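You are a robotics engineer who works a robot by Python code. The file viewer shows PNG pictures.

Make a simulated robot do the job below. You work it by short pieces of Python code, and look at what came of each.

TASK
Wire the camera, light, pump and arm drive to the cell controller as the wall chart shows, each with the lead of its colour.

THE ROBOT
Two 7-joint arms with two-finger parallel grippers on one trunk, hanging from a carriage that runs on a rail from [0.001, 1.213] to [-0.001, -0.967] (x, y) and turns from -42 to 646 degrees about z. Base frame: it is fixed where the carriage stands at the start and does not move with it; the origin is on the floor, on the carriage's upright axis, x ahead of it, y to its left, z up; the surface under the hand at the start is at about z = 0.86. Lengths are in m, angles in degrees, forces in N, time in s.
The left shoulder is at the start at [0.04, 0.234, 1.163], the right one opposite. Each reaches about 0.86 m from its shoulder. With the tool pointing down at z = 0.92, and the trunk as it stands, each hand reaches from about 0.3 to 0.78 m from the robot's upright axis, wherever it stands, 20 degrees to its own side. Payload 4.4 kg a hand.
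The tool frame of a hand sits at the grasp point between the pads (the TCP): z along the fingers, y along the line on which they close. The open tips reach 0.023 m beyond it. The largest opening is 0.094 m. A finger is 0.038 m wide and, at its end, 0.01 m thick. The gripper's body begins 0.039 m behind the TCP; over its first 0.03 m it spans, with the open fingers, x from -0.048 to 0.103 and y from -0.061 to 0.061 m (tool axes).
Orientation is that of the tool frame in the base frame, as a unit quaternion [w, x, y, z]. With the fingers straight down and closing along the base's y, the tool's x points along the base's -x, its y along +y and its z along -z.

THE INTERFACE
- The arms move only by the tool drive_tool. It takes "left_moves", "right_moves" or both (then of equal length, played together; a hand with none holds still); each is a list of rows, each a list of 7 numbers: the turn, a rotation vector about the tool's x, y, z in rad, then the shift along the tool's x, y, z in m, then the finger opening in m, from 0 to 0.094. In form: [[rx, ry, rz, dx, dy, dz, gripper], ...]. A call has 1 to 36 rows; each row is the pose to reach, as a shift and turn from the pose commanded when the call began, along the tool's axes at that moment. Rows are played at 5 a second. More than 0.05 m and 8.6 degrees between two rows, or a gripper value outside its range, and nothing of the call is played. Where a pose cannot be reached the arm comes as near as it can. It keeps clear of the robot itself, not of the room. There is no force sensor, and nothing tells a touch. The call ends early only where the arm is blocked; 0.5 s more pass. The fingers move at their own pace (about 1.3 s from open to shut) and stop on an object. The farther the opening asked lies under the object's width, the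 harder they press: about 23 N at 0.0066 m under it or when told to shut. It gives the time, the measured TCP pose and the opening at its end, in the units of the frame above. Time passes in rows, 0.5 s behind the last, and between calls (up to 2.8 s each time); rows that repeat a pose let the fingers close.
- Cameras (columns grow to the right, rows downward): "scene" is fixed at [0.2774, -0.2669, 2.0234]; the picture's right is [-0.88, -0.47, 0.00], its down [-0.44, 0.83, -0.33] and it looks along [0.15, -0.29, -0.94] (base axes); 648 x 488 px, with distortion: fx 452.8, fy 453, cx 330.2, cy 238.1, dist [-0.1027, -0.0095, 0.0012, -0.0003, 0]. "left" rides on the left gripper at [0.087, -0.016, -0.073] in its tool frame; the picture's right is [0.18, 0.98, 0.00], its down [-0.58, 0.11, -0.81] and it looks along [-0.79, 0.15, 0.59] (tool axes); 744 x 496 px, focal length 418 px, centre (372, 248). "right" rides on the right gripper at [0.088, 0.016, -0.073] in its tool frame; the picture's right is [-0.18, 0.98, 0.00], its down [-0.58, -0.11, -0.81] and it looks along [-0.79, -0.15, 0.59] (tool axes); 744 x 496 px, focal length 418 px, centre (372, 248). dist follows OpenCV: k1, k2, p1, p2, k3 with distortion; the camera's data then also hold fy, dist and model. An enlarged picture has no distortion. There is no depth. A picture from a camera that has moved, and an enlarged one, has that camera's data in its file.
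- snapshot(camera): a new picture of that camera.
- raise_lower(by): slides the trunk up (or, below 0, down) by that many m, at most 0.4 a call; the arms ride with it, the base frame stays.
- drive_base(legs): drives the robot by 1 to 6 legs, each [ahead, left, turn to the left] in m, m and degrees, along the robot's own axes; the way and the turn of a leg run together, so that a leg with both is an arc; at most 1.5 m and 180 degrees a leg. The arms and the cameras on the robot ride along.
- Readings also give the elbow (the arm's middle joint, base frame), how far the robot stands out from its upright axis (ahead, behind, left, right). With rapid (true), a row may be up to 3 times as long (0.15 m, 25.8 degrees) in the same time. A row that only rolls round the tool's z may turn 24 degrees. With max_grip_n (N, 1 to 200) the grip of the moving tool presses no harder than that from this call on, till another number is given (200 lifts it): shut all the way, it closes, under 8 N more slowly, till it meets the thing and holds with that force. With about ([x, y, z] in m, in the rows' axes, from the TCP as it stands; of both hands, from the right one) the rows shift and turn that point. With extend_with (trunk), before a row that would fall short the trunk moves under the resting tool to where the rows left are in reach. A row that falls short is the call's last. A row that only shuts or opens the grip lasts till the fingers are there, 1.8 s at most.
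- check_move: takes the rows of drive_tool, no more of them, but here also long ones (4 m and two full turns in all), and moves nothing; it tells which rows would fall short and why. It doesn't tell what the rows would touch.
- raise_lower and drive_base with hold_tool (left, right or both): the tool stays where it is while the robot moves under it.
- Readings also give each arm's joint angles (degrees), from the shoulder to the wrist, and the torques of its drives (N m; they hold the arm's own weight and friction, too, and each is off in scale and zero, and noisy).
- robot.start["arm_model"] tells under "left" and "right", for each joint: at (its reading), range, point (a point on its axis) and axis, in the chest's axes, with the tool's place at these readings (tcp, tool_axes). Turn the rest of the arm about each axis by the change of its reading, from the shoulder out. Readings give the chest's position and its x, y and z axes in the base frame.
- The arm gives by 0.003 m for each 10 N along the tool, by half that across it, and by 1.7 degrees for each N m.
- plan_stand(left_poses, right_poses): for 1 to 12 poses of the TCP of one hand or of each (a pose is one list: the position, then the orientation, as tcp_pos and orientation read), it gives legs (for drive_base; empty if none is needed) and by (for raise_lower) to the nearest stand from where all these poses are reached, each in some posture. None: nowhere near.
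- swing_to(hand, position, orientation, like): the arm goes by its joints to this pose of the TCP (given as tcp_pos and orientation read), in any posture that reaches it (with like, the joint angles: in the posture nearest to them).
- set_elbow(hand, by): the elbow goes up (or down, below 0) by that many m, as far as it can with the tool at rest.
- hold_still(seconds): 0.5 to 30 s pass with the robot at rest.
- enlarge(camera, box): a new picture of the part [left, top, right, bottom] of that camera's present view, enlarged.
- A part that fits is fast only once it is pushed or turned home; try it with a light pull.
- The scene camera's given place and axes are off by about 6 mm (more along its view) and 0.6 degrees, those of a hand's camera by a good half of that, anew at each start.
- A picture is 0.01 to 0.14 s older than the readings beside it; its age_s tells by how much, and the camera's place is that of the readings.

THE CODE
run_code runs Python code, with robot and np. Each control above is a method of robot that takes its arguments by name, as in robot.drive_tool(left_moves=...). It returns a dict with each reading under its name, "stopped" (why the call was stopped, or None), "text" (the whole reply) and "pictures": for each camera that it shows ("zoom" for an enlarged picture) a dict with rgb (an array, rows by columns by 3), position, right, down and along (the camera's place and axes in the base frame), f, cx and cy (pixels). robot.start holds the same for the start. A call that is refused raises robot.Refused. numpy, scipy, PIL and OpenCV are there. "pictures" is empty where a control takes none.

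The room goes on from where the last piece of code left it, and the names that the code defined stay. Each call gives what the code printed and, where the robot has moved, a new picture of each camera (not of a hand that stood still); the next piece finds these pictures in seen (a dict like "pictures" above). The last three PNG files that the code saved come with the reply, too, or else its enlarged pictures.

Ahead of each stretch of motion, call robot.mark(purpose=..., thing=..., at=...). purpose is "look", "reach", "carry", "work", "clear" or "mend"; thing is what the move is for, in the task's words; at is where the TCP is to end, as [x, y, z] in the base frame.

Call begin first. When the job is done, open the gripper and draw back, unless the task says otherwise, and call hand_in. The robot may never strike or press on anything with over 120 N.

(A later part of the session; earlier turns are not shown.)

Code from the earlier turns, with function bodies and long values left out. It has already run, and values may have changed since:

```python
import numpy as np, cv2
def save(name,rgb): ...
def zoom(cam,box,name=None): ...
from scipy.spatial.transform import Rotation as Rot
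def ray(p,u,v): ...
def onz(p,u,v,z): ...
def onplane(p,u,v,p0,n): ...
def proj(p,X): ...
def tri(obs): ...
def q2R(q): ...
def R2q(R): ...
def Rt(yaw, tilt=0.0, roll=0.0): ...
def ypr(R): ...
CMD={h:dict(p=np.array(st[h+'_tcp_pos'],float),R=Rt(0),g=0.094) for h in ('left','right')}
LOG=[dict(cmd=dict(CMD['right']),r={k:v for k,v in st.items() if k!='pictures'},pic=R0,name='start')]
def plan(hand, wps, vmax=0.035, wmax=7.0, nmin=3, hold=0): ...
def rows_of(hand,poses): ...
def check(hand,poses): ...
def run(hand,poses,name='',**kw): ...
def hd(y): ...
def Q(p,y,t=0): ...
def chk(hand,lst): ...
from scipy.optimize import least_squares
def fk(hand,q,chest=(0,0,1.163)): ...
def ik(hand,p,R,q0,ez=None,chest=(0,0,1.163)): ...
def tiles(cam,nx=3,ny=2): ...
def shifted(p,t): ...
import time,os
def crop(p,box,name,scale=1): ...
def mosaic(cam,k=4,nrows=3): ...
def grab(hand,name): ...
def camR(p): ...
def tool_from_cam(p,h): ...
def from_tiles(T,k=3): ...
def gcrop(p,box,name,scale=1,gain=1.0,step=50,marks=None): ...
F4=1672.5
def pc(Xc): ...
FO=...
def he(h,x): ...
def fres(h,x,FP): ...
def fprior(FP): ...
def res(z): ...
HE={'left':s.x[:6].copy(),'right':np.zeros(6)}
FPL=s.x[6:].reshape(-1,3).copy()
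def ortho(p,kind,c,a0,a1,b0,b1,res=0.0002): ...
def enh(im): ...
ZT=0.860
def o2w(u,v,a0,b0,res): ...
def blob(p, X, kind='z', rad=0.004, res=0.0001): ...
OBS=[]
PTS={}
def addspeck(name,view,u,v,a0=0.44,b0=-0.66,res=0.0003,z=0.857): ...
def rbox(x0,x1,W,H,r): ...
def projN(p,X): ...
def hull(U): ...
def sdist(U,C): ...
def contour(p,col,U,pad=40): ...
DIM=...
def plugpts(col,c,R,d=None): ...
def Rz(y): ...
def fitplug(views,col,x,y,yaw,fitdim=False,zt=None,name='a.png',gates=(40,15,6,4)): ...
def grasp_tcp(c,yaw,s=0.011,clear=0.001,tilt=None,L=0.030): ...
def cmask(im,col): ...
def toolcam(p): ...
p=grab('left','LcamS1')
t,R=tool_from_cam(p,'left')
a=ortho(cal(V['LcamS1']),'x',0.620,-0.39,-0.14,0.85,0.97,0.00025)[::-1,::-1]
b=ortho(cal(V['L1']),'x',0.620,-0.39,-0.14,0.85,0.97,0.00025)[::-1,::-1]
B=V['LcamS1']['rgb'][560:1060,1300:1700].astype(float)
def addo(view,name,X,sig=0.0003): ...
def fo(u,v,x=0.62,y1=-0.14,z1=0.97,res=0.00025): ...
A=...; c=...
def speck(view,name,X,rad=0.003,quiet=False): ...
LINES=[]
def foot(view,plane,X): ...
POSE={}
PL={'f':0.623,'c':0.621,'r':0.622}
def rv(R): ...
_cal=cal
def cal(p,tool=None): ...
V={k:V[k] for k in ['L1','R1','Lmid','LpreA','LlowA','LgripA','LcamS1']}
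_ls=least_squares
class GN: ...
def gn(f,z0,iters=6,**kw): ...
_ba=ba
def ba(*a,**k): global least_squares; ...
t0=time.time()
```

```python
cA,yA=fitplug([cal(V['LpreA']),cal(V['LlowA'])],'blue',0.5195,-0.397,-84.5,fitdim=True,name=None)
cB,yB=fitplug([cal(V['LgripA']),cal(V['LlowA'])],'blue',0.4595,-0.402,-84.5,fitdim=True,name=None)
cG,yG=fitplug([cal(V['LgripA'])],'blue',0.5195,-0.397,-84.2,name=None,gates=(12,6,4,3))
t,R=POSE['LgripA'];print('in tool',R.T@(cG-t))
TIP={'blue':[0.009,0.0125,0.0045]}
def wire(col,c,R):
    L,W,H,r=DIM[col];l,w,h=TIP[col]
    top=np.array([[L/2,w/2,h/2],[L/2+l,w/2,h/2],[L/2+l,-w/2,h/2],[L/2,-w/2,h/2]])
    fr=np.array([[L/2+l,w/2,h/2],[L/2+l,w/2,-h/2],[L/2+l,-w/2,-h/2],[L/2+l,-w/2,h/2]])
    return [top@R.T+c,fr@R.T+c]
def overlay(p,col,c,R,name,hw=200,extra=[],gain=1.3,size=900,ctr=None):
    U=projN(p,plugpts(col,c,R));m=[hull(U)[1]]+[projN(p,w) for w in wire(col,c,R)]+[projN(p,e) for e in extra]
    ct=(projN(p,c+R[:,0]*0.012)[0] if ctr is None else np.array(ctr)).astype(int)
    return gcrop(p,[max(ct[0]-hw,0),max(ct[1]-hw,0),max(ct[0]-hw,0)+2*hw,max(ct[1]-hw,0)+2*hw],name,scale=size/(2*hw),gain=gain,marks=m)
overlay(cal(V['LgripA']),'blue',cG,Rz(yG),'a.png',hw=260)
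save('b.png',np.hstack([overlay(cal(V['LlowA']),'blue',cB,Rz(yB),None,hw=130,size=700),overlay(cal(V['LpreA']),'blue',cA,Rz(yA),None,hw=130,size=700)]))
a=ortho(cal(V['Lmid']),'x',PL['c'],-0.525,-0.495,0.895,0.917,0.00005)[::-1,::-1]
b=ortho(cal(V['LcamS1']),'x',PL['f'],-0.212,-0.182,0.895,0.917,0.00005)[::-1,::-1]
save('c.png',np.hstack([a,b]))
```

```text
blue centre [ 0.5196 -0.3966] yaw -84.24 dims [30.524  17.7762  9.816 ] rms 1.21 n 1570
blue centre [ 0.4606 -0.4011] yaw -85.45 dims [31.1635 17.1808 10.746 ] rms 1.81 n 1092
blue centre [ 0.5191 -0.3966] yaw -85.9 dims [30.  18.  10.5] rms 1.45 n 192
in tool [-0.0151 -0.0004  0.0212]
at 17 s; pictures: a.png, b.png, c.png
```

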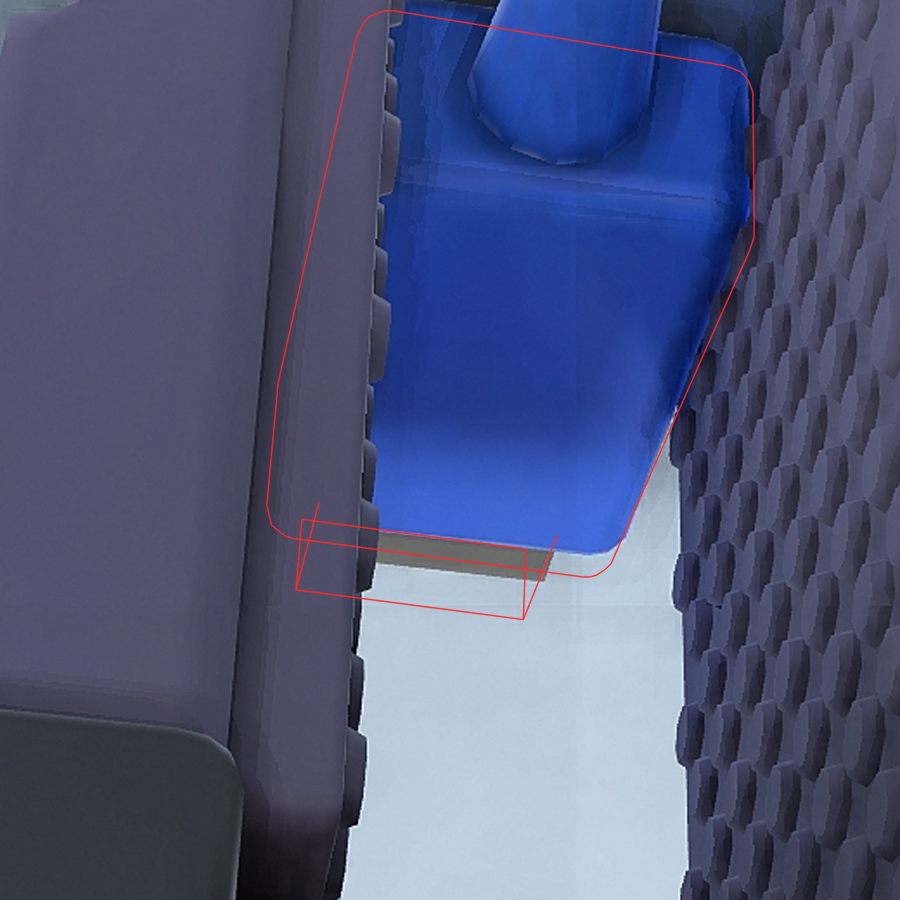

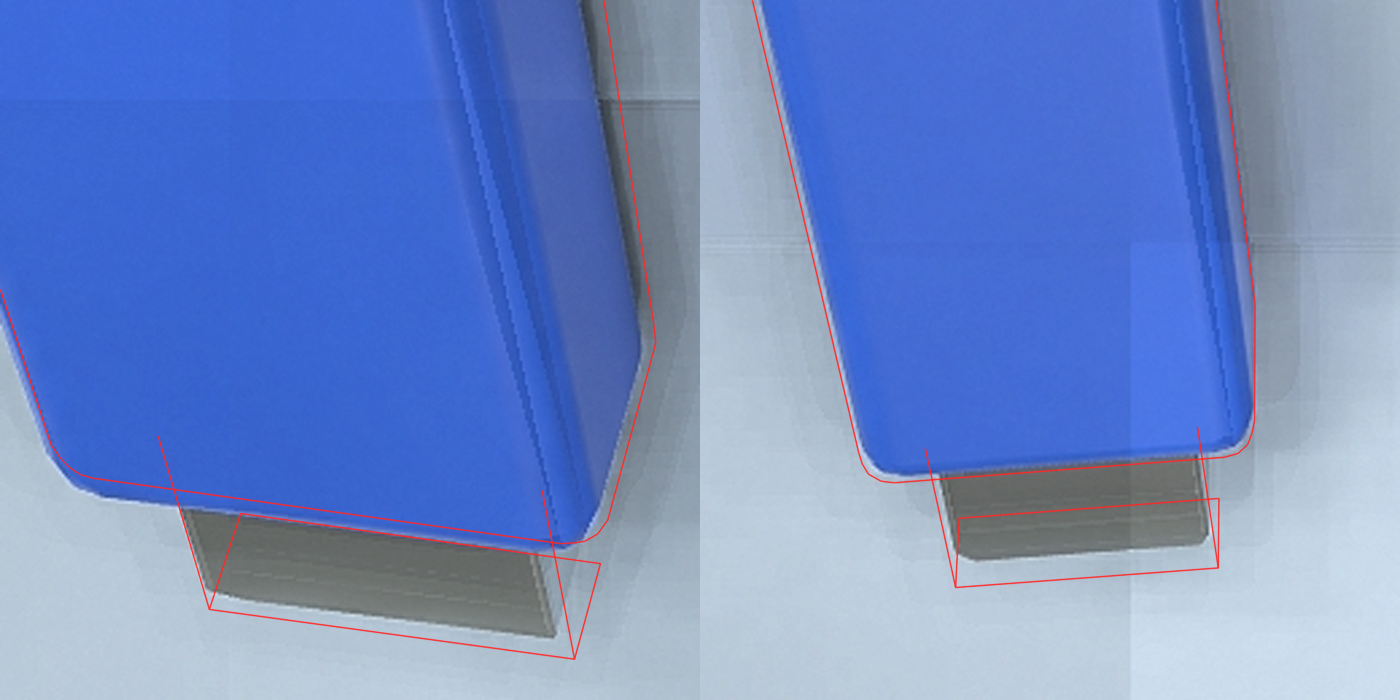

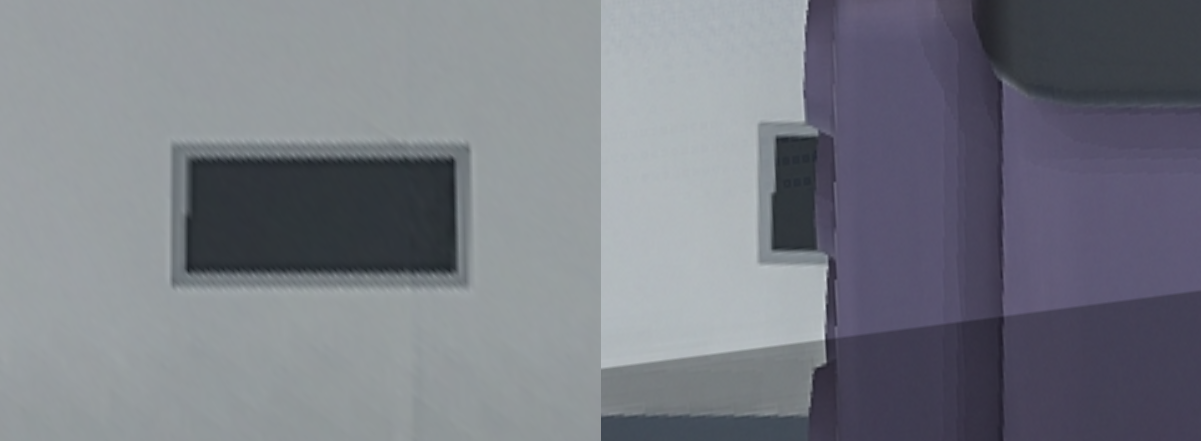

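```python
PLUGS={}
def addplug(name,col,c,yaw,views,gate=14):
    d=PLUGS.setdefault(name,dict(col=col,x=np.array([c[0],c[1],np.radians(yaw)]),C={}))
    for v in views:
        P=cal(V[v]);cc,yy=fitplug([P],col,c[0],c[1],yaw,name=None,gates=(30,15,6,4))
        U=projN(P,plugpts(col,cc,Rz(yy)));C=contour(P,col,U);C=C[np.abs(sdist(U,C))<4]
        d['C'][v]=C[::max(1,len(C)//60)]
def ba(hands=('left',),last=0,verbose=True):
    global ZT
    vs=[n for n in V if V[n]['hand'] in hands];obs=[o for o in OBS if o[0] in vs];ln=[l for l in LINES if l[0] in vs]
    ps=sorted({o[1] for o in obs});pls=sorted(PL);pg=[n for n in PLUGS if any(v in vs for v in PLUGS[n]['C'])];cols=sorted({PLUGS[n]['col'] for n in pg})
    iv={n:i for i,n in enumerate(vs)};ip={n:i for i,n in enumerate(ps)}
    meas={}
    for n in vs:
        p=V[n];h=p['hand'];meas[n]=(tool_from_cam(p,h),(np.array(p['read'][h+'_tcp_pos']),q2R(p['read'][h+'_orientation'])),(p['cmd']['p'],p['cmd']['R']))
    nh=len(hands)
    E0=[np.r_[POSE[n][0]-meas[n][2][0],rv(POSE[n][1]@meas[n][2][1].T)] if n in POSE else np.zeros(6) for n in vs]
    z0=np.r_[np.concatenate([HE[h] for h in hands]),FPL.ravel(),ZT,[PL[k] for k in pls],np.zeros(6*nh),np.ravel(E0),np.concatenate([PTS[n] for n in ps]),np.ravel([PLUGS[n]['x'] for n in pg]),np.ravel([DIM[c][:3] for c in cols])]
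    o1=6*nh;o2=o1+15;o3=o2+1+len(pls);o4=o3+6*nh;o5=o4+6*len(vs);o6=o5+3*len(ps);o7=o6+3*len(pg)
    def unpack(z):
        H={h:z[6*i:6*i+6] for i,h in enumerate(hands)};off={h:z[o3+6*i:o3+6*i+6] for i,h in enumerate(hands)}
        E=z[o4:o5].reshape(-1,6);Rs=Rot.from_rotvec(E[:,3:]).as_matrix()
        T={n:(meas[n][2][0]+E[i,:3],Rs[i]@meas[n][2][1]) for n,i in iv.items()}
        return H,z[o1:o2].reshape(-1,3),z[o2],dict(zip(pls,z[o2+1:o3])),off,E,T,z[o5:o6].reshape(-1,3),z[o6:o7].reshape(-1,3),dict(zip(cols,z[o7:].reshape(-1,3)))
    dm={n:[np.r_[m[0]-meas[n][2][0],rv(m[1]@meas[n][2][1].T)] for m in meas[n][:2]] for n in vs}
    s1=np.r_[[0.0007]*3,[np.radians(0.12)]*3];s2=np.r_[[0.001]*3,[np.radians(0.15)]*3];cache={}
    def f(z):
        H,FP,zt,pl,off,E,T,X,G,D=unpack(z);r=[];C={}
        hes={h:he(h,H[h]) for h in hands}
        for n in vs:
            t,R=T[n];tc,Rc=hes[V[n]['hand']];C[n]=(t+R@tc,R@Rc)
        for v,n,u,w,sg in obs: r+=list((pc(C[v][1].T@(X[ip[n]]-C[v][0]))-[u,w])/sg)
        for v,u,w,k,sg in ln:
            d=C[v][1]@np.array([(u-1488)/F4,(w-992)/F4,1]);Y=C[v][0]+d*(pl[k]-C[v][0][0])/d[0];r.append((Y[2]-zt-0.0003)/sg)
        for n in ps:
            if n[0]=='s': r.append((X[ip[n],2]-zt)/0.00005)
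            elif n[1]=='_' and n[0] in pl: r.append((X[ip[n],0]-pl[n[0]])/0.0001)
        r+=[(pl[k]-0.622)/0.005 for k in pls]
        for n,g in zip(pg,G):
            col=PLUGS[n]['col'];d=np.r_[D[col],DIM[col][3]]
            for v,Cc in PLUGS[n]['C'].items():
                if v not in vs: continue
                key=(n,v,g.tobytes(),d.tobytes(),zt,C[v][0].tobytes(),C[v][1].tobytes())
                if key not in cache:
                    Y=(plugpts(col,np.array([g[0],g[1],zt+d[2]/2]),Rz(np.degrees(g[2])),d)-C[v][0])@C[v][1]
                    cache[key]=(sdist(F4*Y[:,:2]/Y[:,2:]+[1488,992],Cc)+1.0)/3.0
                r+=list(cache[key])
        for c in cols: r+=list((D[c]-DIM0[c])/0.0004)
        for h in hands:
            if h in FO: r+=fres(h,H[h],FP)
            r+=list(H[h][:3]/0.004)+list(H[h][3:]/0.007)+list(off[h][:3]/0.002)+list(off[h][3:]/0.005)
            prev=None
            for n in [n for n in vs if V[n]['hand']==h]:
                e=E[iv[n]];r+=list((e-dm[n][0])/s1)+list((e-dm[n][1])/s2)
                if V[n].get('touch'): continue
                r+=list((e-off[h])/np.r_[[0.001]*3,[0.004]*3])
                if prev is not None:
                    d=np.linalg.norm(meas[n][2][0]-meas[prev][2][0])
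                    r+=list((e-E[iv[prev]])/np.r_[[0.0003+0.004*d]*3,[0.0015+0.02*d]*3])
                prev=n
        return np.r_[r,fprior(FP)]
    s=gn(f,z0)
    H,FP,zt,pl,off,E,T,X,G,D=unpack(s.x)
    for h in hands: HE[h]=H[h].copy()
    for n in vs: POSE[n]=T[n]
    for n in ps: PTS[n]=X[ip[n]].copy()
    for n,g in zip(pg,G): PLUGS[n]['x']=g.copy()
    for c in cols: DIM[c][:3]=list(D[c])
    PL.update(pl);ZT=zt;FPL[:]=FP
    sd=np.sqrt(np.diag(np.linalg.pinv(s.jac.T@s.jac)))
    if verbose:
        for i,h in enumerate(hands): print(h,'HE mm',H[h][:3]*1000,'deg',np.degrees(H[h][3:]),'sd',sd[6*i:6*i+6]*[1e3,1e3,1e3,57,57,57])
        print('zt',round(zt,5),round(sd[o2],5),{k:round(float(v),5) for k,v in pl.items()},{c:D[c]*1000 for c in cols})
        for n in vs[-last:]: print(' ',n,T[n][0],ypr(T[n][1]),'e mm',E[iv[n],:3]*1000)
        rr=s.fun[:2*len(obs)].reshape(-1,2);print('rms',np.sqrt((rr**2).mean()).round(2),np.sqrt((s.fun**2).mean()).round(2),[(o[0],o[1],r_.round(1)) for o,r_ in zip(obs,rr) if np.abs(r_).max()>2.5])
DIM0={c:np.array(DIM[c][:3]) for c in DIM}
addplug('blueA','blue',[0.5196,-0.3966],-84.3,['LpreA','LlowA'])
addplug('blueB','blue',[0.4595,-0.4015],-85,['LlowA','LgripA'])
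ba();print({n:PLUGS[n]['x'] for n in PLUGS});print({k:v for k,v in PTS.items() if k in('f_camE','f_cam','f_light','c_USB2')})
def ppose(n):
    g=PLUGS[n]['x'];return np.array([g[0],g[1],ZT+DIM[PLUGS[n]['col']][2]/2]),Rz(np.degrees(g[2]))
overlay(cal(V['LgripA']),'blue',*ppose('blueA'),'a.png',hw=260)
save('b.png',np.hstack([overlay(cal(V['LlowA']),'blue',*ppose('blueB'),None,hw=200,size=700),overlay(cal(V['LgripA']),'blue',*ppose('blueB'),None,hw=240,size=700)]))
```

```text
blue centre [ 0.5197 -0.396 ] yaw -84.98 dims [30.  18.  10.5] rms 1.54 n 715
blue centre [ 0.5194 -0.3963] yaw -83.59 dims [30.  18.  10.5] rms 1.55 n 844
blue centre [ 0.4601 -0.4022] yaw -85.23 dims [30.  18.  10.5] rms 1.78 n 876
blue centre [ 0.4607 -0.4004] yaw -86.56 dims [30.  18.  10.5] rms 1.72 n 667
left HE mm [-0.3775  0.5962  1.3191] deg [ 0.129   0.0496 -0.0225] sd [0.364  0.1764 0.4249 0.0619 0.0944 0.0569]
zt 0.86052 0.00061 {'c': 0.62117, 'f': 0.62087, 'r': 0.622} {'blue': array([29.7596, 17.7368, 10.8683])}
  L1 [ 0.565  -0.5791  1.2585] [0.0733 0.048  0.0622] e mm [ 0.7374 -0.4165  0.0087]
  Lmid [ 0.5249 -0.4208  1.0606] [-54.7392   2.8467  -0.0497] e mm [-0.1448 -0.7836  0.5595]
  LpreA [ 0.5261 -0.358   0.9557] [-101.7927    4.8624    0.0309] e mm [-0.1058 -1.3535  0.6902]
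  LlowA [ 0.5184 -0.3792  0.9112] [-85.1924   5.9367  -0.0586] e mm [-0.3448 -0.896   0.3534]
  LgripA [ 0.5176 -0.3797  0.8865] [-84.1752   5.9429  -0.1822] e mm [-0.6507 -1.2338  0.8997]
  LcamS1 [ 0.5311 -0.1939  0.9452] [0.1513 5.8524 0.0512] e mm [-0.8726 -0.9225  0.2237]
rms 0.25 0.42 []
{'blueA': array([ 0.5196, -0.3963, -1.4715]), 'blueB': array([ 0.4601, -0.402 , -1.479 ])}
{'f_light': array([ 0.6208, -0.3277,  0.9065]), 'f_camE': array([ 0.6209, -0.19  ,  0.9066]), 'f_cam': array([ 0.6209, -0.1973,  0.9065]), 'c_USB2': array([ 0.6212, -0.5114,  0.9057])}
at 17 s; pictures: a.png, b.png
```

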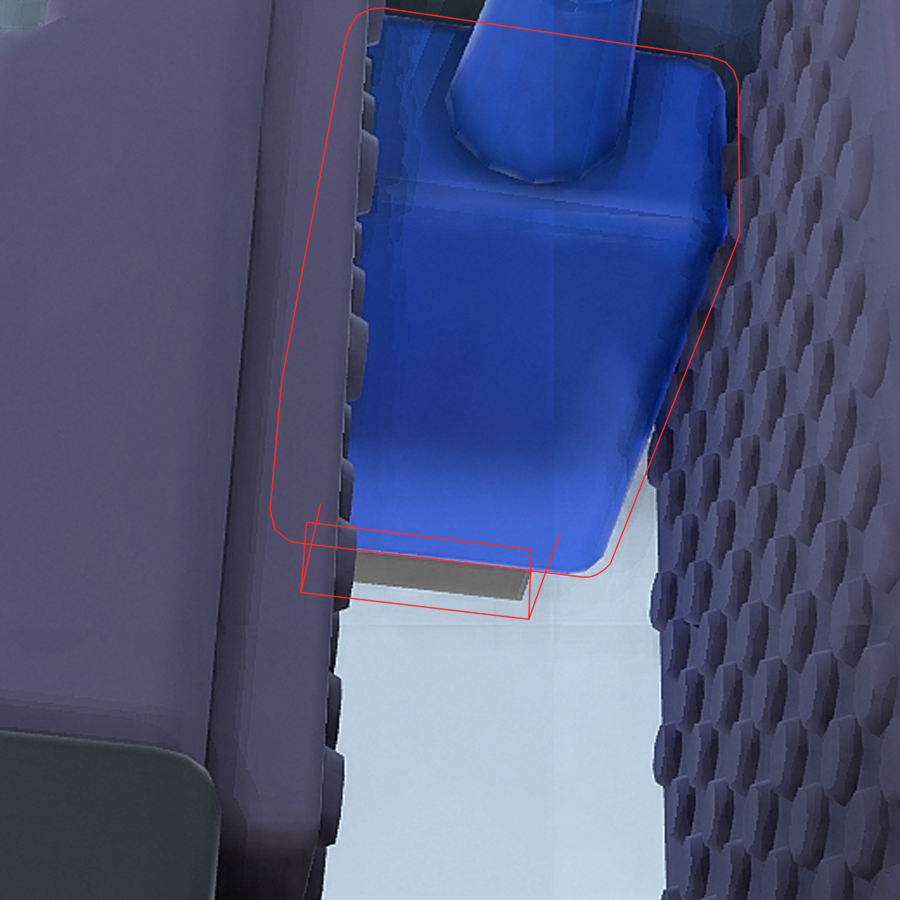

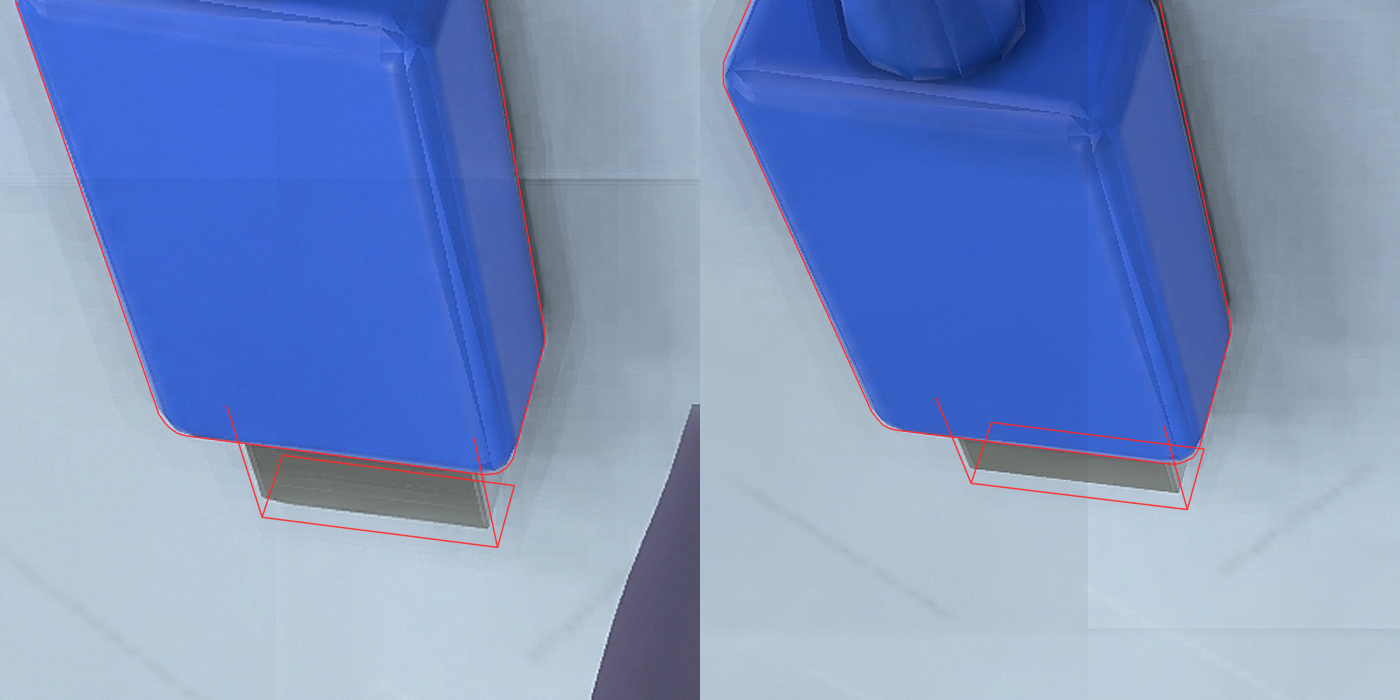

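```python
TIP['blue']=[0.0073,0.0122,0.0045];TIPL={'blue':0.0093}
c,Rp=ppose('blueA');t,R=POSE['LgripA']
ct=R.T@(c-t);ct[1]=-0.0003
HELD={'left':dict(col='blue',c=ct,R=R.T@Rz(ypr(R)[0]))};print(HELD)
def tool_for(hand,sock,gap):
    H=HELD[hand];R=H['R'].T   # plug axis along +x, level
    tip=H['c']+H['R'][:,0]*(DIM[H['col']][0]/2+TIPL[H['col']])
    return np.array(sock)-[gap,0,0]-R@tip,R
def cmd_for(view,t,R):
    # command that should give true pose t,R, from the error seen in that view
    p=V[view];tt,RR=POSE[view];e=tt-p['cmd']['p'];dR=RR@p['cmd']['R'].T
    return t-e,tuple(ypr(dR.T@R))
sock=np.array([0.6209,-0.1973,0.9062])
pc_,ac=cmd_for('LcamS1',*tool_for('left',sock,0.005));print(pc_,ac)
ps=plan('left',[(pc_,ac,0.0)],vmax=0.012,hold=1)
print(len(ps),check('left',ps))
r=run('left',ps,'camS2')
```

```text
{'left': {'col': 'blue', 'c': array([-0.0145, -0.0003,  0.0222]), 'R': array([[-0.9946, -0.0003, -0.1035],
       [ 0.    ,  1.    , -0.0032],
       [ 0.1035, -0.0032, -0.9946]])}}
[ 0.5759 -0.196   0.9265] (np.float64(-0.15187345581275233), np.float64(6.090669542397775), np.float64(-0.2329737342975965))
8 every row is in reach
camS2 t 18.9 stopped None n 8 tcp [ 0.5748 -0.1976  0.9254] err mm [-1.1152 -1.5878 -1.1212] ypr [-0.      5.8449  0.    ] open 0.017
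   joints [80.0, 55.4, -87.3, 89.9, 81.0, -79.6, 35.0] tq [26.5, 2.43, 12.8, -0.37, -0.21, 0.09, 0.13] elbow [0.274, -0.0412, 1.1211] chest [-0.0016, -0.5646, 1.1619]
at 19 s; pictures: scene, left
```

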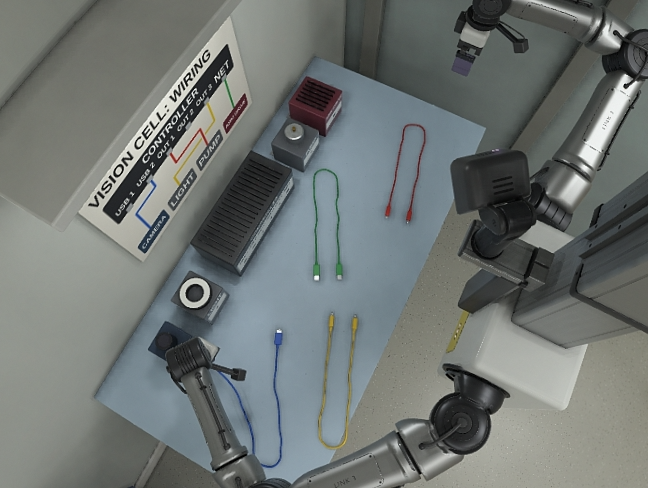

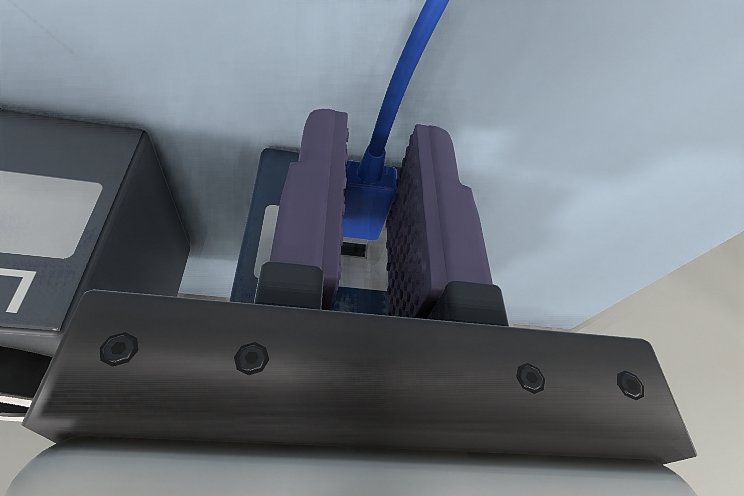

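```python
p=grab('left','LcamS2')
t,R=tool_from_cam(p,'left');print(t,ypr(R),'cmd',p['cmd']['p'])
gcrop(V['LcamS2'],[1250,800,1650,1300],'a.png',scale=2.5,gain=1.3)
a=ortho(cal(V['LcamS2']),'x',0.621,-0.39,-0.14,0.85,0.97,0.00025)[::-1,::-1]
b=ortho(cal(V['LcamS1']),'x',0.621,-0.39,-0.14,0.85,0.97,0.00025)[::-1,::-1]
save('b.png',np.clip(np.vstack([a,b]).astype(float)*1.2,0,255))
```

```text
[ 0.5767 -0.1976  0.927 ] [-0.0231  5.9909  0.0207] cmd [ 0.5759 -0.196   0.9265]
at 19 s; pictures: a.png, b.png
```

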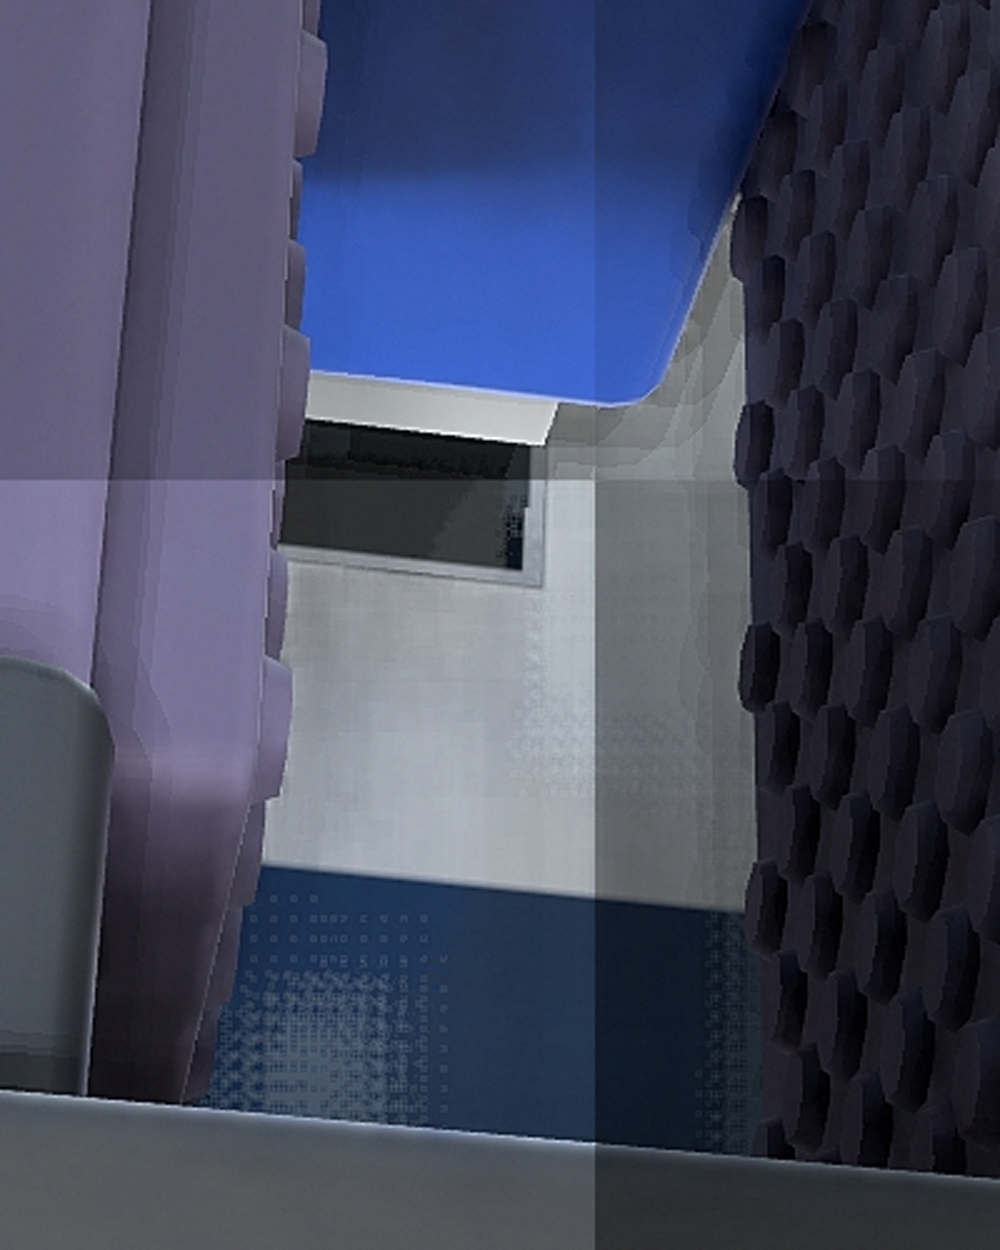

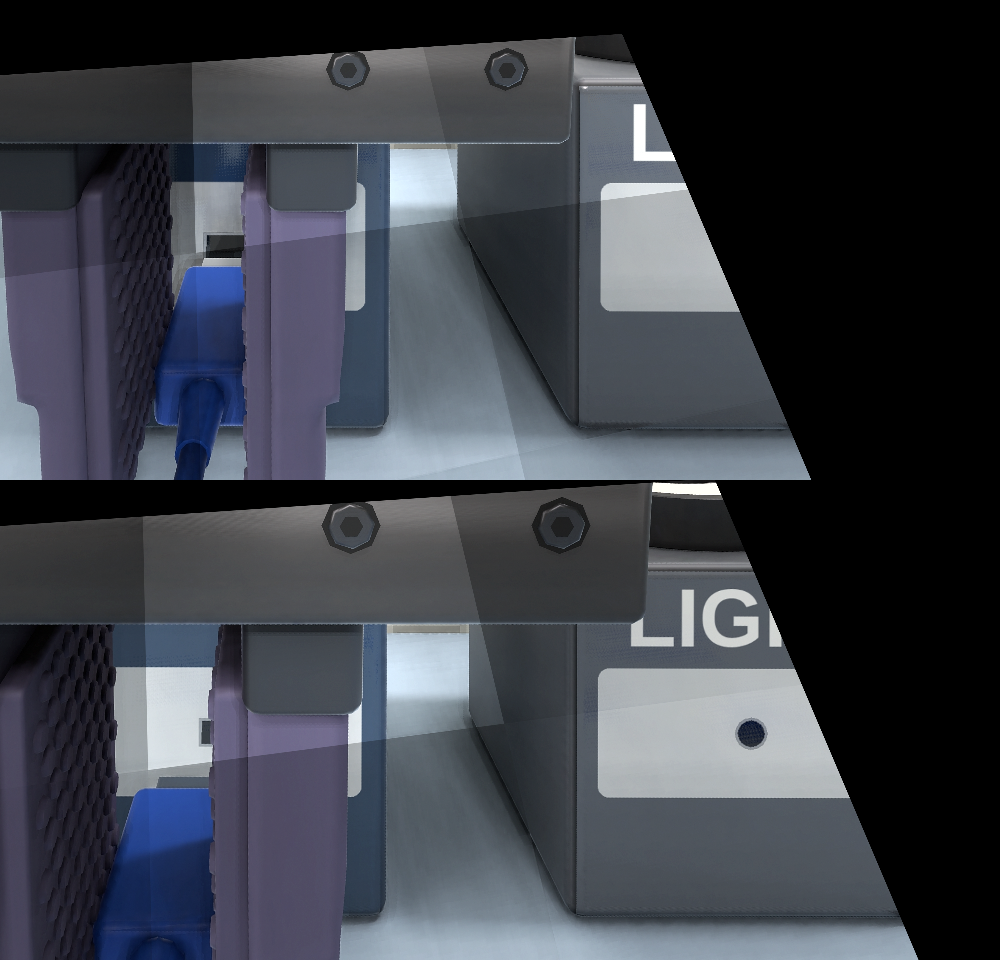

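```python
def addpx(view,name,u,v,X0,sig=1.5):
    OBS[:]=[o for o in OBS if not(o[0]==view and o[1]==name)]
    OBS.append((view,name,u,v,sig));PTS.setdefault(name,np.array(X0,float))
for n,uv in dict(lTL=(601,183),lBL=(601,311),lL=(676,161),cBR=(365,310)).items(): addo('LcamS2','f_'+n,fo(*uv,x=0.621),0.0003)
for uv in [(600,428),(760,429),(365,427)]: foot('LcamS2','f',fo(*uv,x=0.621))
addpx('LcamS2','f_camT',1466.8,1034.8,[0.621,-0.19,0.91]);addpx('LcamS1','f_camT',1385.2,1069.6,[0.621,-0.19,0.91])
ba(last=3)
def held_pose(hand,view):
    H=HELD[hand];t,R=POSE[view];return t+R@H['c'],R@H['R']
def tip_of(hand,view):
    c,R=held_pose(hand,view);col=HELD[hand]['col'];return c+R[:,0]*(DIM[col][0]/2+TIPL[col])
sock=PTS['f_camT']-[0,0.00735,0.0035];print('sock',sock,'tip',tip_of('left','LcamS2'),'diff mm',(sock-tip_of('left','LcamS2'))*1000)
def rect(c,w,h): return np.array([c+[0,a*w/2,b*h/2] for a,b in[(1,1),(1,-1),(-1,-1),(-1,1),(1,1)]])
overlay(cal(V['LcamS2']),'blue',*held_pose('left','LcamS2'),'a.png',hw=160,extra=[rect(sock,0.0147,0.007)],ctr=(1450,960))
```

```text
left HE mm [-0.5067  0.6064  1.4225] deg [ 0.1306  0.0583 -0.0208] sd [0.3263 0.173  0.4102 0.0606 0.0922 0.056 ]
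zt 0.8608 0.00057 {'c': 0.62098, 'f': 0.62078, 'r': 0.622} {'blue': array([29.709 , 17.7025, 10.8287])}
  LgripA [ 0.5177 -0.3798  0.8866] [-84.1746   5.9463  -0.1856] e mm [-0.5899 -1.3682  1.0407]
  LcamS1 [ 0.5313 -0.1943  0.9453] [0.1277 5.8652 0.0489] e mm [-0.7079 -1.2764  0.2573]
  LcamS2 [ 0.5757 -0.1969  0.9262] [ 0.0122  5.9204 -0.0168] e mm [-0.1976 -0.9239 -0.3585]
rms 0.28 0.44 []
sock [ 0.6208 -0.1976  0.9069] tip [ 0.6165 -0.1972  0.9056] diff mm [ 4.2337 -0.3205  1.3334]
at 19 s; pictures: a.png
```

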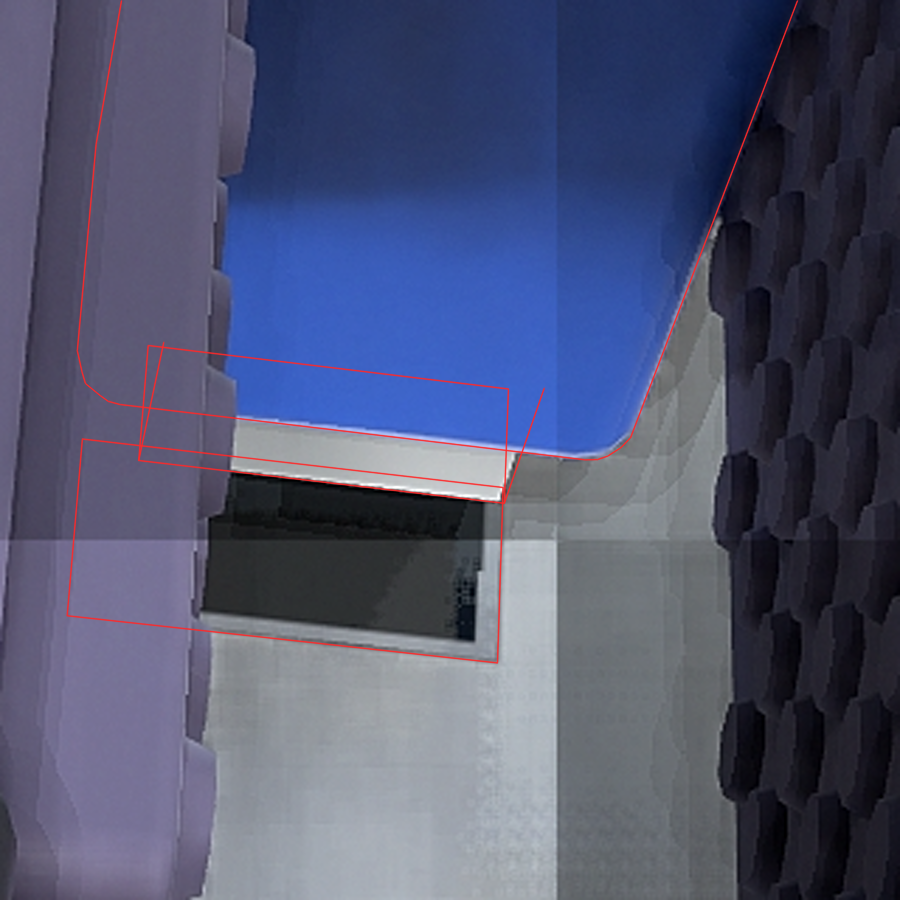

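```python
robot.mark(purpose='work',thing='blue plug into the camera socket',at=[0.590,-0.197,0.927])
def line(hand,ds,g=None):
    c=CMD[hand];return [(c['p']+np.array(d)/1000,c['R'],c['g'] if g is None else g) for d in ds]
ps=line('left',[(1,-0.2,0.8),(2.5,-0.3,1.1),(4.5,-0.3,1.1),(6.5,-0.3,1.1),(8.5,-0.3,1.1)])
r=run('left',ps,'camI1')
z=zoom('left',[320,196,403,279],'a.png')
```

```text
camI1 t 20.1 stopped None n 5 tcp [ 0.58   -0.1969  0.9297] err mm [-4.4152 -0.5878  2.0788] ypr [-0.      5.7305  0.    ] open 0.017
   joints [80.2, 54.5, -87.0, 88.2, 81.3, -80.0, 34.0] tq [27.84, 1.12, 12.66, -0.74, -0.67, 0.51, 0.08] elbow [0.2771, -0.0433, 1.122] chest [-0.0003, -0.5638, 1.163]
at 20 s; pictures: scene, left, a.png
```

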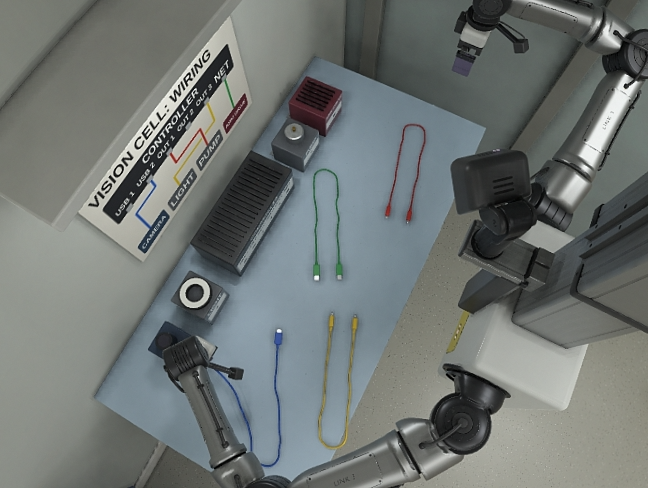

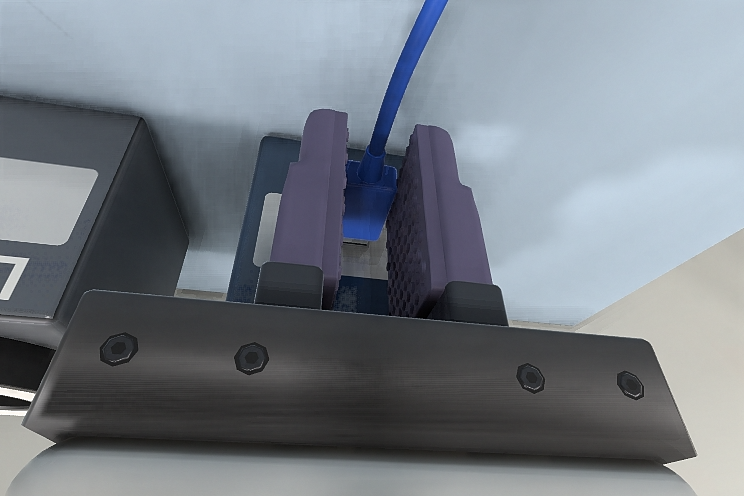

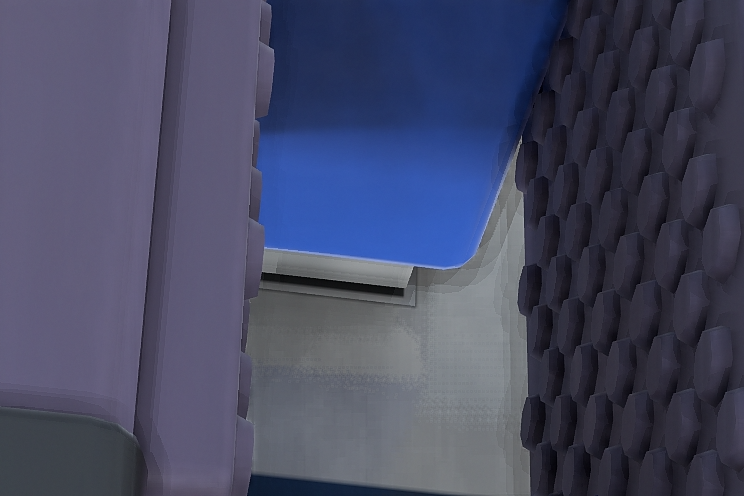

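```python
def face_match(view,ref,plane,names,rad=0.006,search=0.004,res=0.0001,verbose=True):
    # match face points of a reference view into a new view
    x=PL[plane];out={}
    for n in names:
        X=PTS[n]
        a=ortho(cal(V[ref]),'x',x,X[1]-rad,X[1]+rad,X[2]-rad,X[2]+rad,res).astype(np.float32).mean(2)
        s=rad+search;b=ortho(cal(V[view]),'x',x,X[1]-s,X[1]+s,X[2]-s,X[2]+s,res).astype(np.float32).mean(2)
        hp=lambda g:cv2.GaussianBlur(g,(0,0),1.5)/(cv2.GaussianBlur(g,(0,0),8)+5)
        m=cv2.matchTemplate(hp(b),hp(a),cv2.TM_CCOEFF_NORMED);_,v,_,(i,j)=cv2.minMaxLoc(m)
        d=np.array([0,i*res-search,j*res-search])
        if verbose: print(n,round(v,2),d*1000)
        if v>0.6: addo(view,n,np.r_[x,X[1:]]+d,0.0002)
p=grab('left','LcamI1');p['touch']=True
t,R=tool_from_cam(p,'left');print(t,ypr(R),'cmd',p['cmd']['p'])
face_match('LcamI1','LcamS2','f',['f_lTL','f_lBL','f_cBR'],rad=0.003)
gcrop(V['LcamI1'],[1350,880,1550,1080],'a.png',scale=5,gain=1.6)
a=ortho(cal(V['LcamI1']),'x',0.621,-0.39,-0.14,0.85,0.97,0.00025)[::-1,::-1]
save('b.png',np.clip(a.astype(float)*1.2,0,255))
```

```text
[ 0.581  -0.195   0.9282] [-0.0326  5.7725 -0.1093] cmd [ 0.5844 -0.1963  0.9276]
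f_lTL 0.89 [0.  1.5 0. ]
f_lBL 1.0 [0.  1.5 0. ]
f_cBR 1.0 [ 0.   1.6 -0.1]
at 20 s; pictures: a.png, b.png
```

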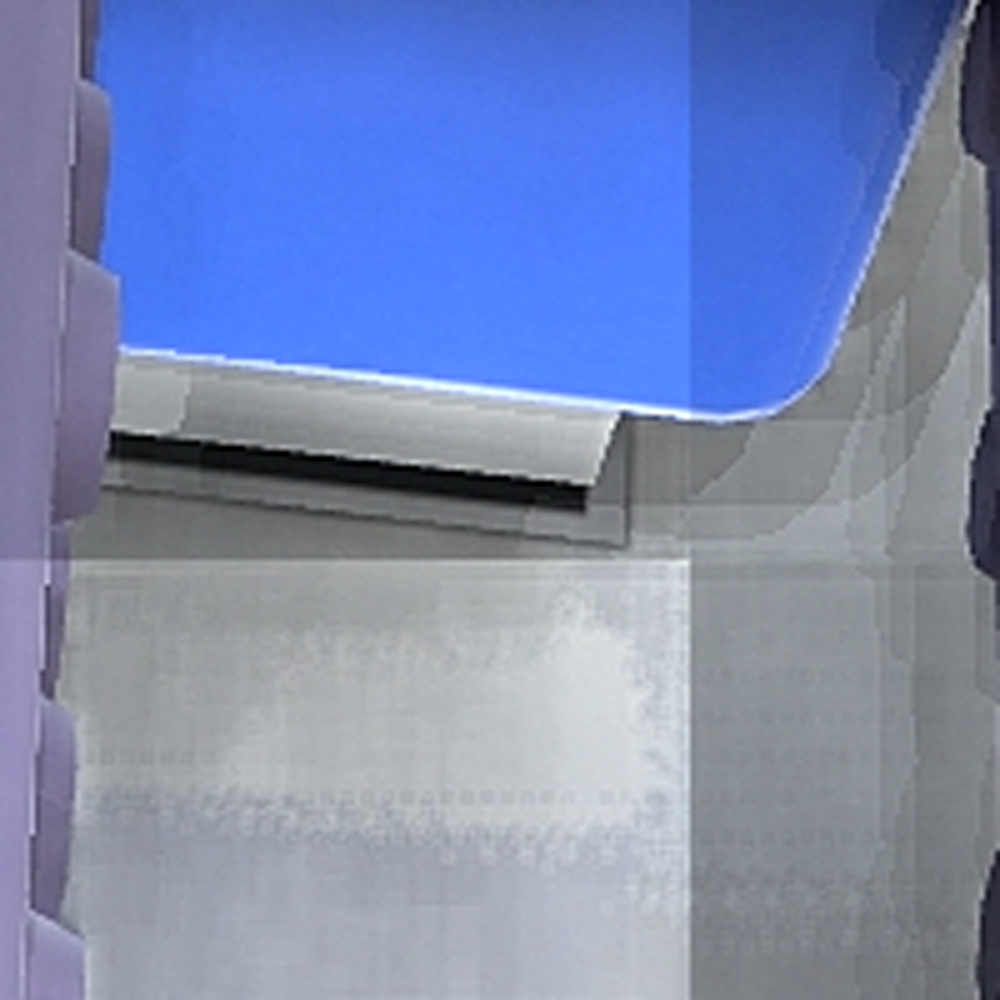

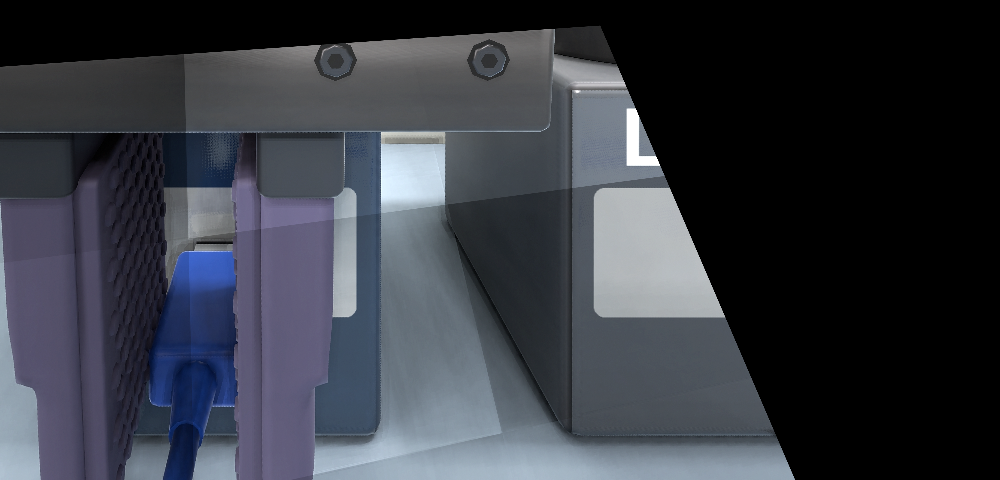

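```python
addpx('LcamI1','f_camT',1350+628/5-0.4,880+546/5-0.4,[0.621,-0.19,0.91])
for uv in [(600,435),(760,436),(355,434)]: foot('LcamI1','f',fo(*uv,x=0.621))
ba(last=3)
sock=PTS['f_camT']-[0,0.00735,0.0035];print('sock',sock,'tip',tip_of('left','LcamI1'),'diff mm',(sock-tip_of('left','LcamI1'))*1000)
overlay(cal(V['LcamI1']),'blue',*held_pose('left','LcamI1'),'a.png',hw=100,extra=[rect(sock,0.0147,0.007)],ctr=(1450,980),size=1000)
for l in LOG[-4:]: print(l['name'],l['r']['left_joint torques'])
```

```text
left HE mm [-0.4571  0.5822  1.3782] deg [ 0.1249  0.0558 -0.0301] sd [0.3143 0.1721 0.4053 0.0601 0.0917 0.0557]
zt 0.86091 0.00055 {'c': 0.62097, 'f': 0.62073, 'r': 0.622} {'blue': array([29.7043, 17.6983, 10.8239])}
  LcamS1 [ 0.5311 -0.1941  0.9453] [0.1357 5.8702 0.0392] e mm [-0.8566 -1.0822  0.3459]
  LcamS2 [ 0.5756 -0.1967  0.9263] [ 0.0211  5.927  -0.03  ] e mm [-0.3578 -0.7014 -0.2576]
  LcamI1 [ 0.581  -0.1964  0.9284] [-0.0186  5.7407 -0.0589] e mm [-3.4211 -0.0765  0.7375]
rms 0.29 0.45 []
sock [ 0.6207 -0.1973  0.907 ] tip [ 0.6218 -0.1967  0.9077] diff mm [-1.0289 -0.5312 -0.7029]
gripA [27.6, 2.14, 12.55, 1.91, -0.11, -0.02, -0.02]
camS1 [23.71, 2.41, 13.08, 0.77, -0.19, 0.03, -0.02]
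camS2 [26.5, 2.43, 12.8, -0.37, -0.21, 0.09, 0.13]
camI1 [27.84, 1.12, 12.66, -0.74, -0.67, 0.51, 0.08]
at 20 s; pictures: a.png
```

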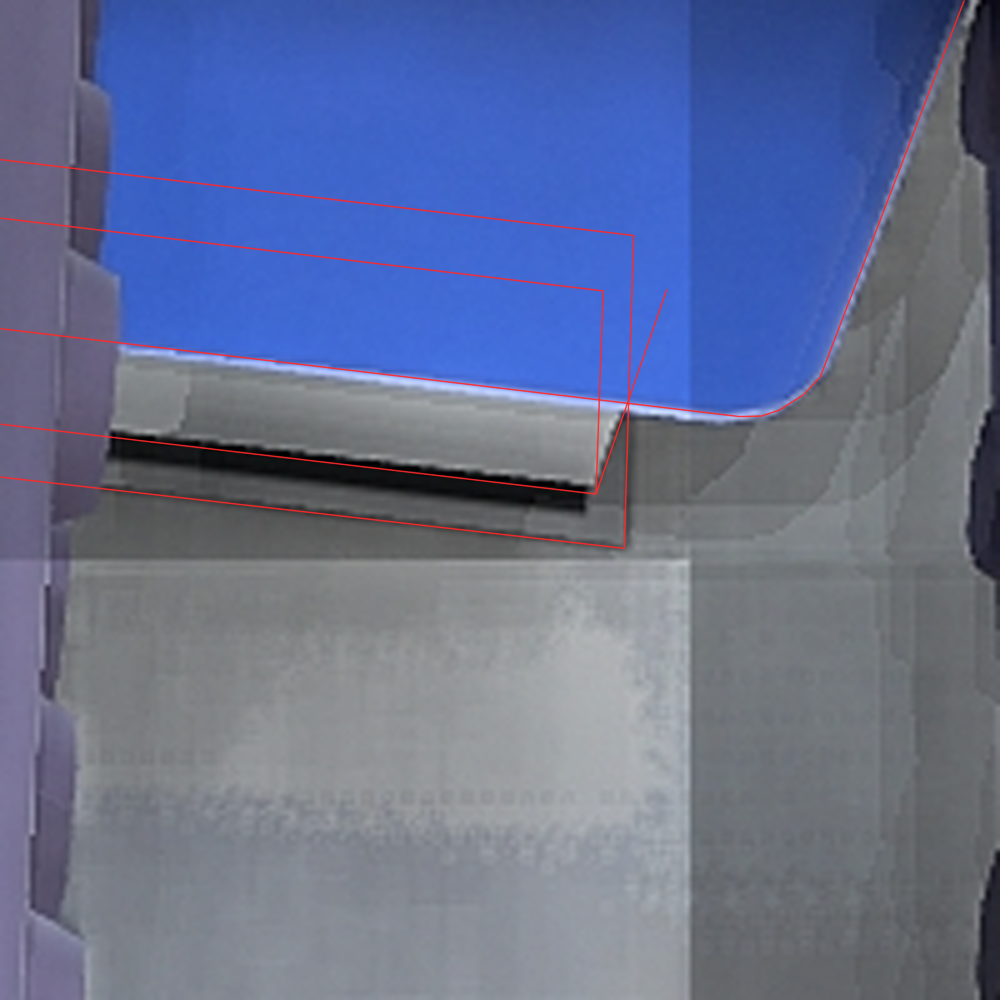

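```python
ps=line('left',[(0.5,-0.6,-0.6),(2.5,-0.9,-0.9),(4.5,-1.0,-1.0),(6,-1.0,-1.0)])
r=run('left',ps,'camI2')
```

```text
camI2 t 21.2 stopped None n 4 tcp [ 0.5861 -0.1966  0.9281] err mm [-4.3152  0.7122  1.4788] ypr [-0.      5.7305  0.    ] open 0.017
   joints [80.2, 53.6, -86.9, 86.8, 81.4, -80.1, 33.5] tq [27.62, -0.05, 13.16, -1.09, -0.84, 0.81, -0.09] elbow [0.282, -0.0481, 1.121] chest [-0.0004, -0.5635, 1.163]
at 21 s; pictures: scene, left
```

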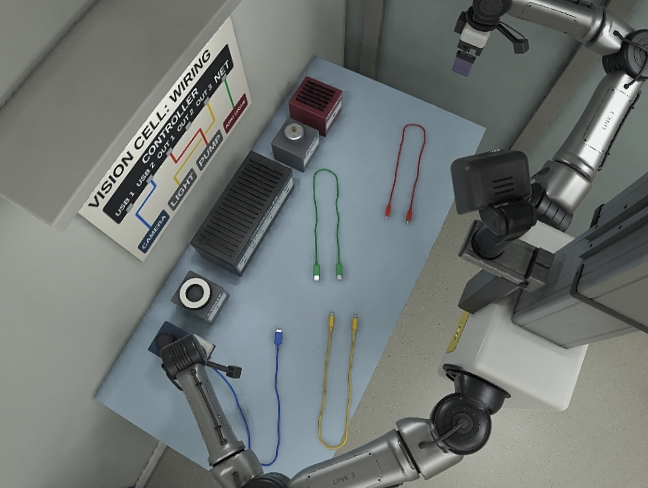

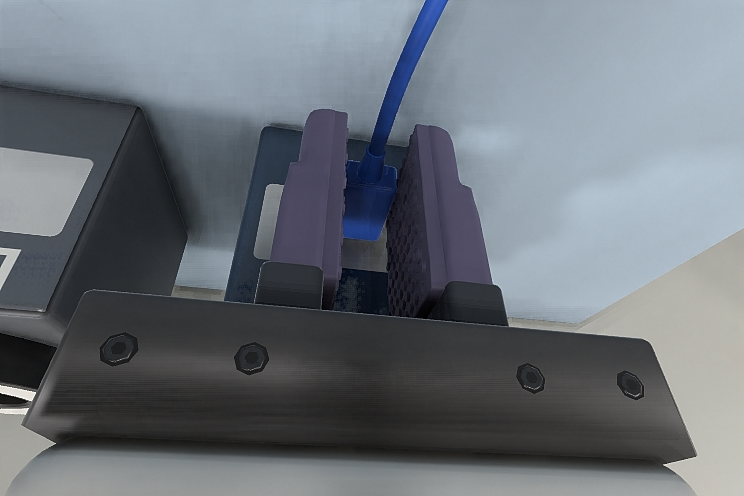

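```python
def look_in(hand,name,ref,plane,pts,sock,wh,ctr,hw=100):
    p=grab(hand,name);p['touch']=True
    face_match(name,ref,plane,pts,rad=0.003)
    ba(hands=HANDS,last=2)
    s=sock() if callable(sock) else sock
    print('tip',tip_of(hand,name),'sock-tip mm',(s-tip_of(hand,name))*1000)
    a=overlay(cal(p),HELD[hand]['col'],*held_pose(hand,name),None,hw=hw,extra=[rect(s,*wh)],ctr=ctr,size=700)
    b=gcrop(p,[ctr[0]-hw,ctr[1]-hw,ctr[0]+hw,ctr[1]+hw],None,scale=700/(2*hw),gain=1.5)
    save('a.png',np.hstack([a,b]))
HANDS=('left',)
camsock=lambda:PTS['f_camT']-[0,0.00735,0.0035]
look_in('left','LcamI2','LcamI1','f',['f_lTL','f_lBL','f_cBR'],camsock,(0.0147,0.007),(1450,960))
```

```text
f_lTL 0.88 [ 0.  -0.2  0.1]
f_lBL 1.0 [ 0.  -0.1  0.1]
f_cBR 1.0 [ 0.  -0.2  0.2]
left HE mm [-0.4733  0.5834  1.3879] deg [ 0.1258  0.0577 -0.0303] sd [0.3055 0.1714 0.4019 0.0599 0.0914 0.0555]
zt 0.86089 0.00054 {'c': 0.62096, 'f': 0.62071, 'r': 0.622} {'blue': array([29.7034, 17.6982, 10.8242])}
  LcamI1 [ 0.581  -0.1964  0.9284] [-0.02    5.7421 -0.0538] e mm [-3.4467 -0.0934  0.7377]
  LcamI2 [ 0.5866 -0.1969  0.9283] [0.0409 5.7748 0.0115] e mm [-3.806   0.3781  1.6973]
rms 0.28 0.45 []
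tip [ 0.6274 -0.1972  0.9077] sock-tip mm [-6.6694 -0.07   -0.6977]
at 21 s; pictures: a.png
```

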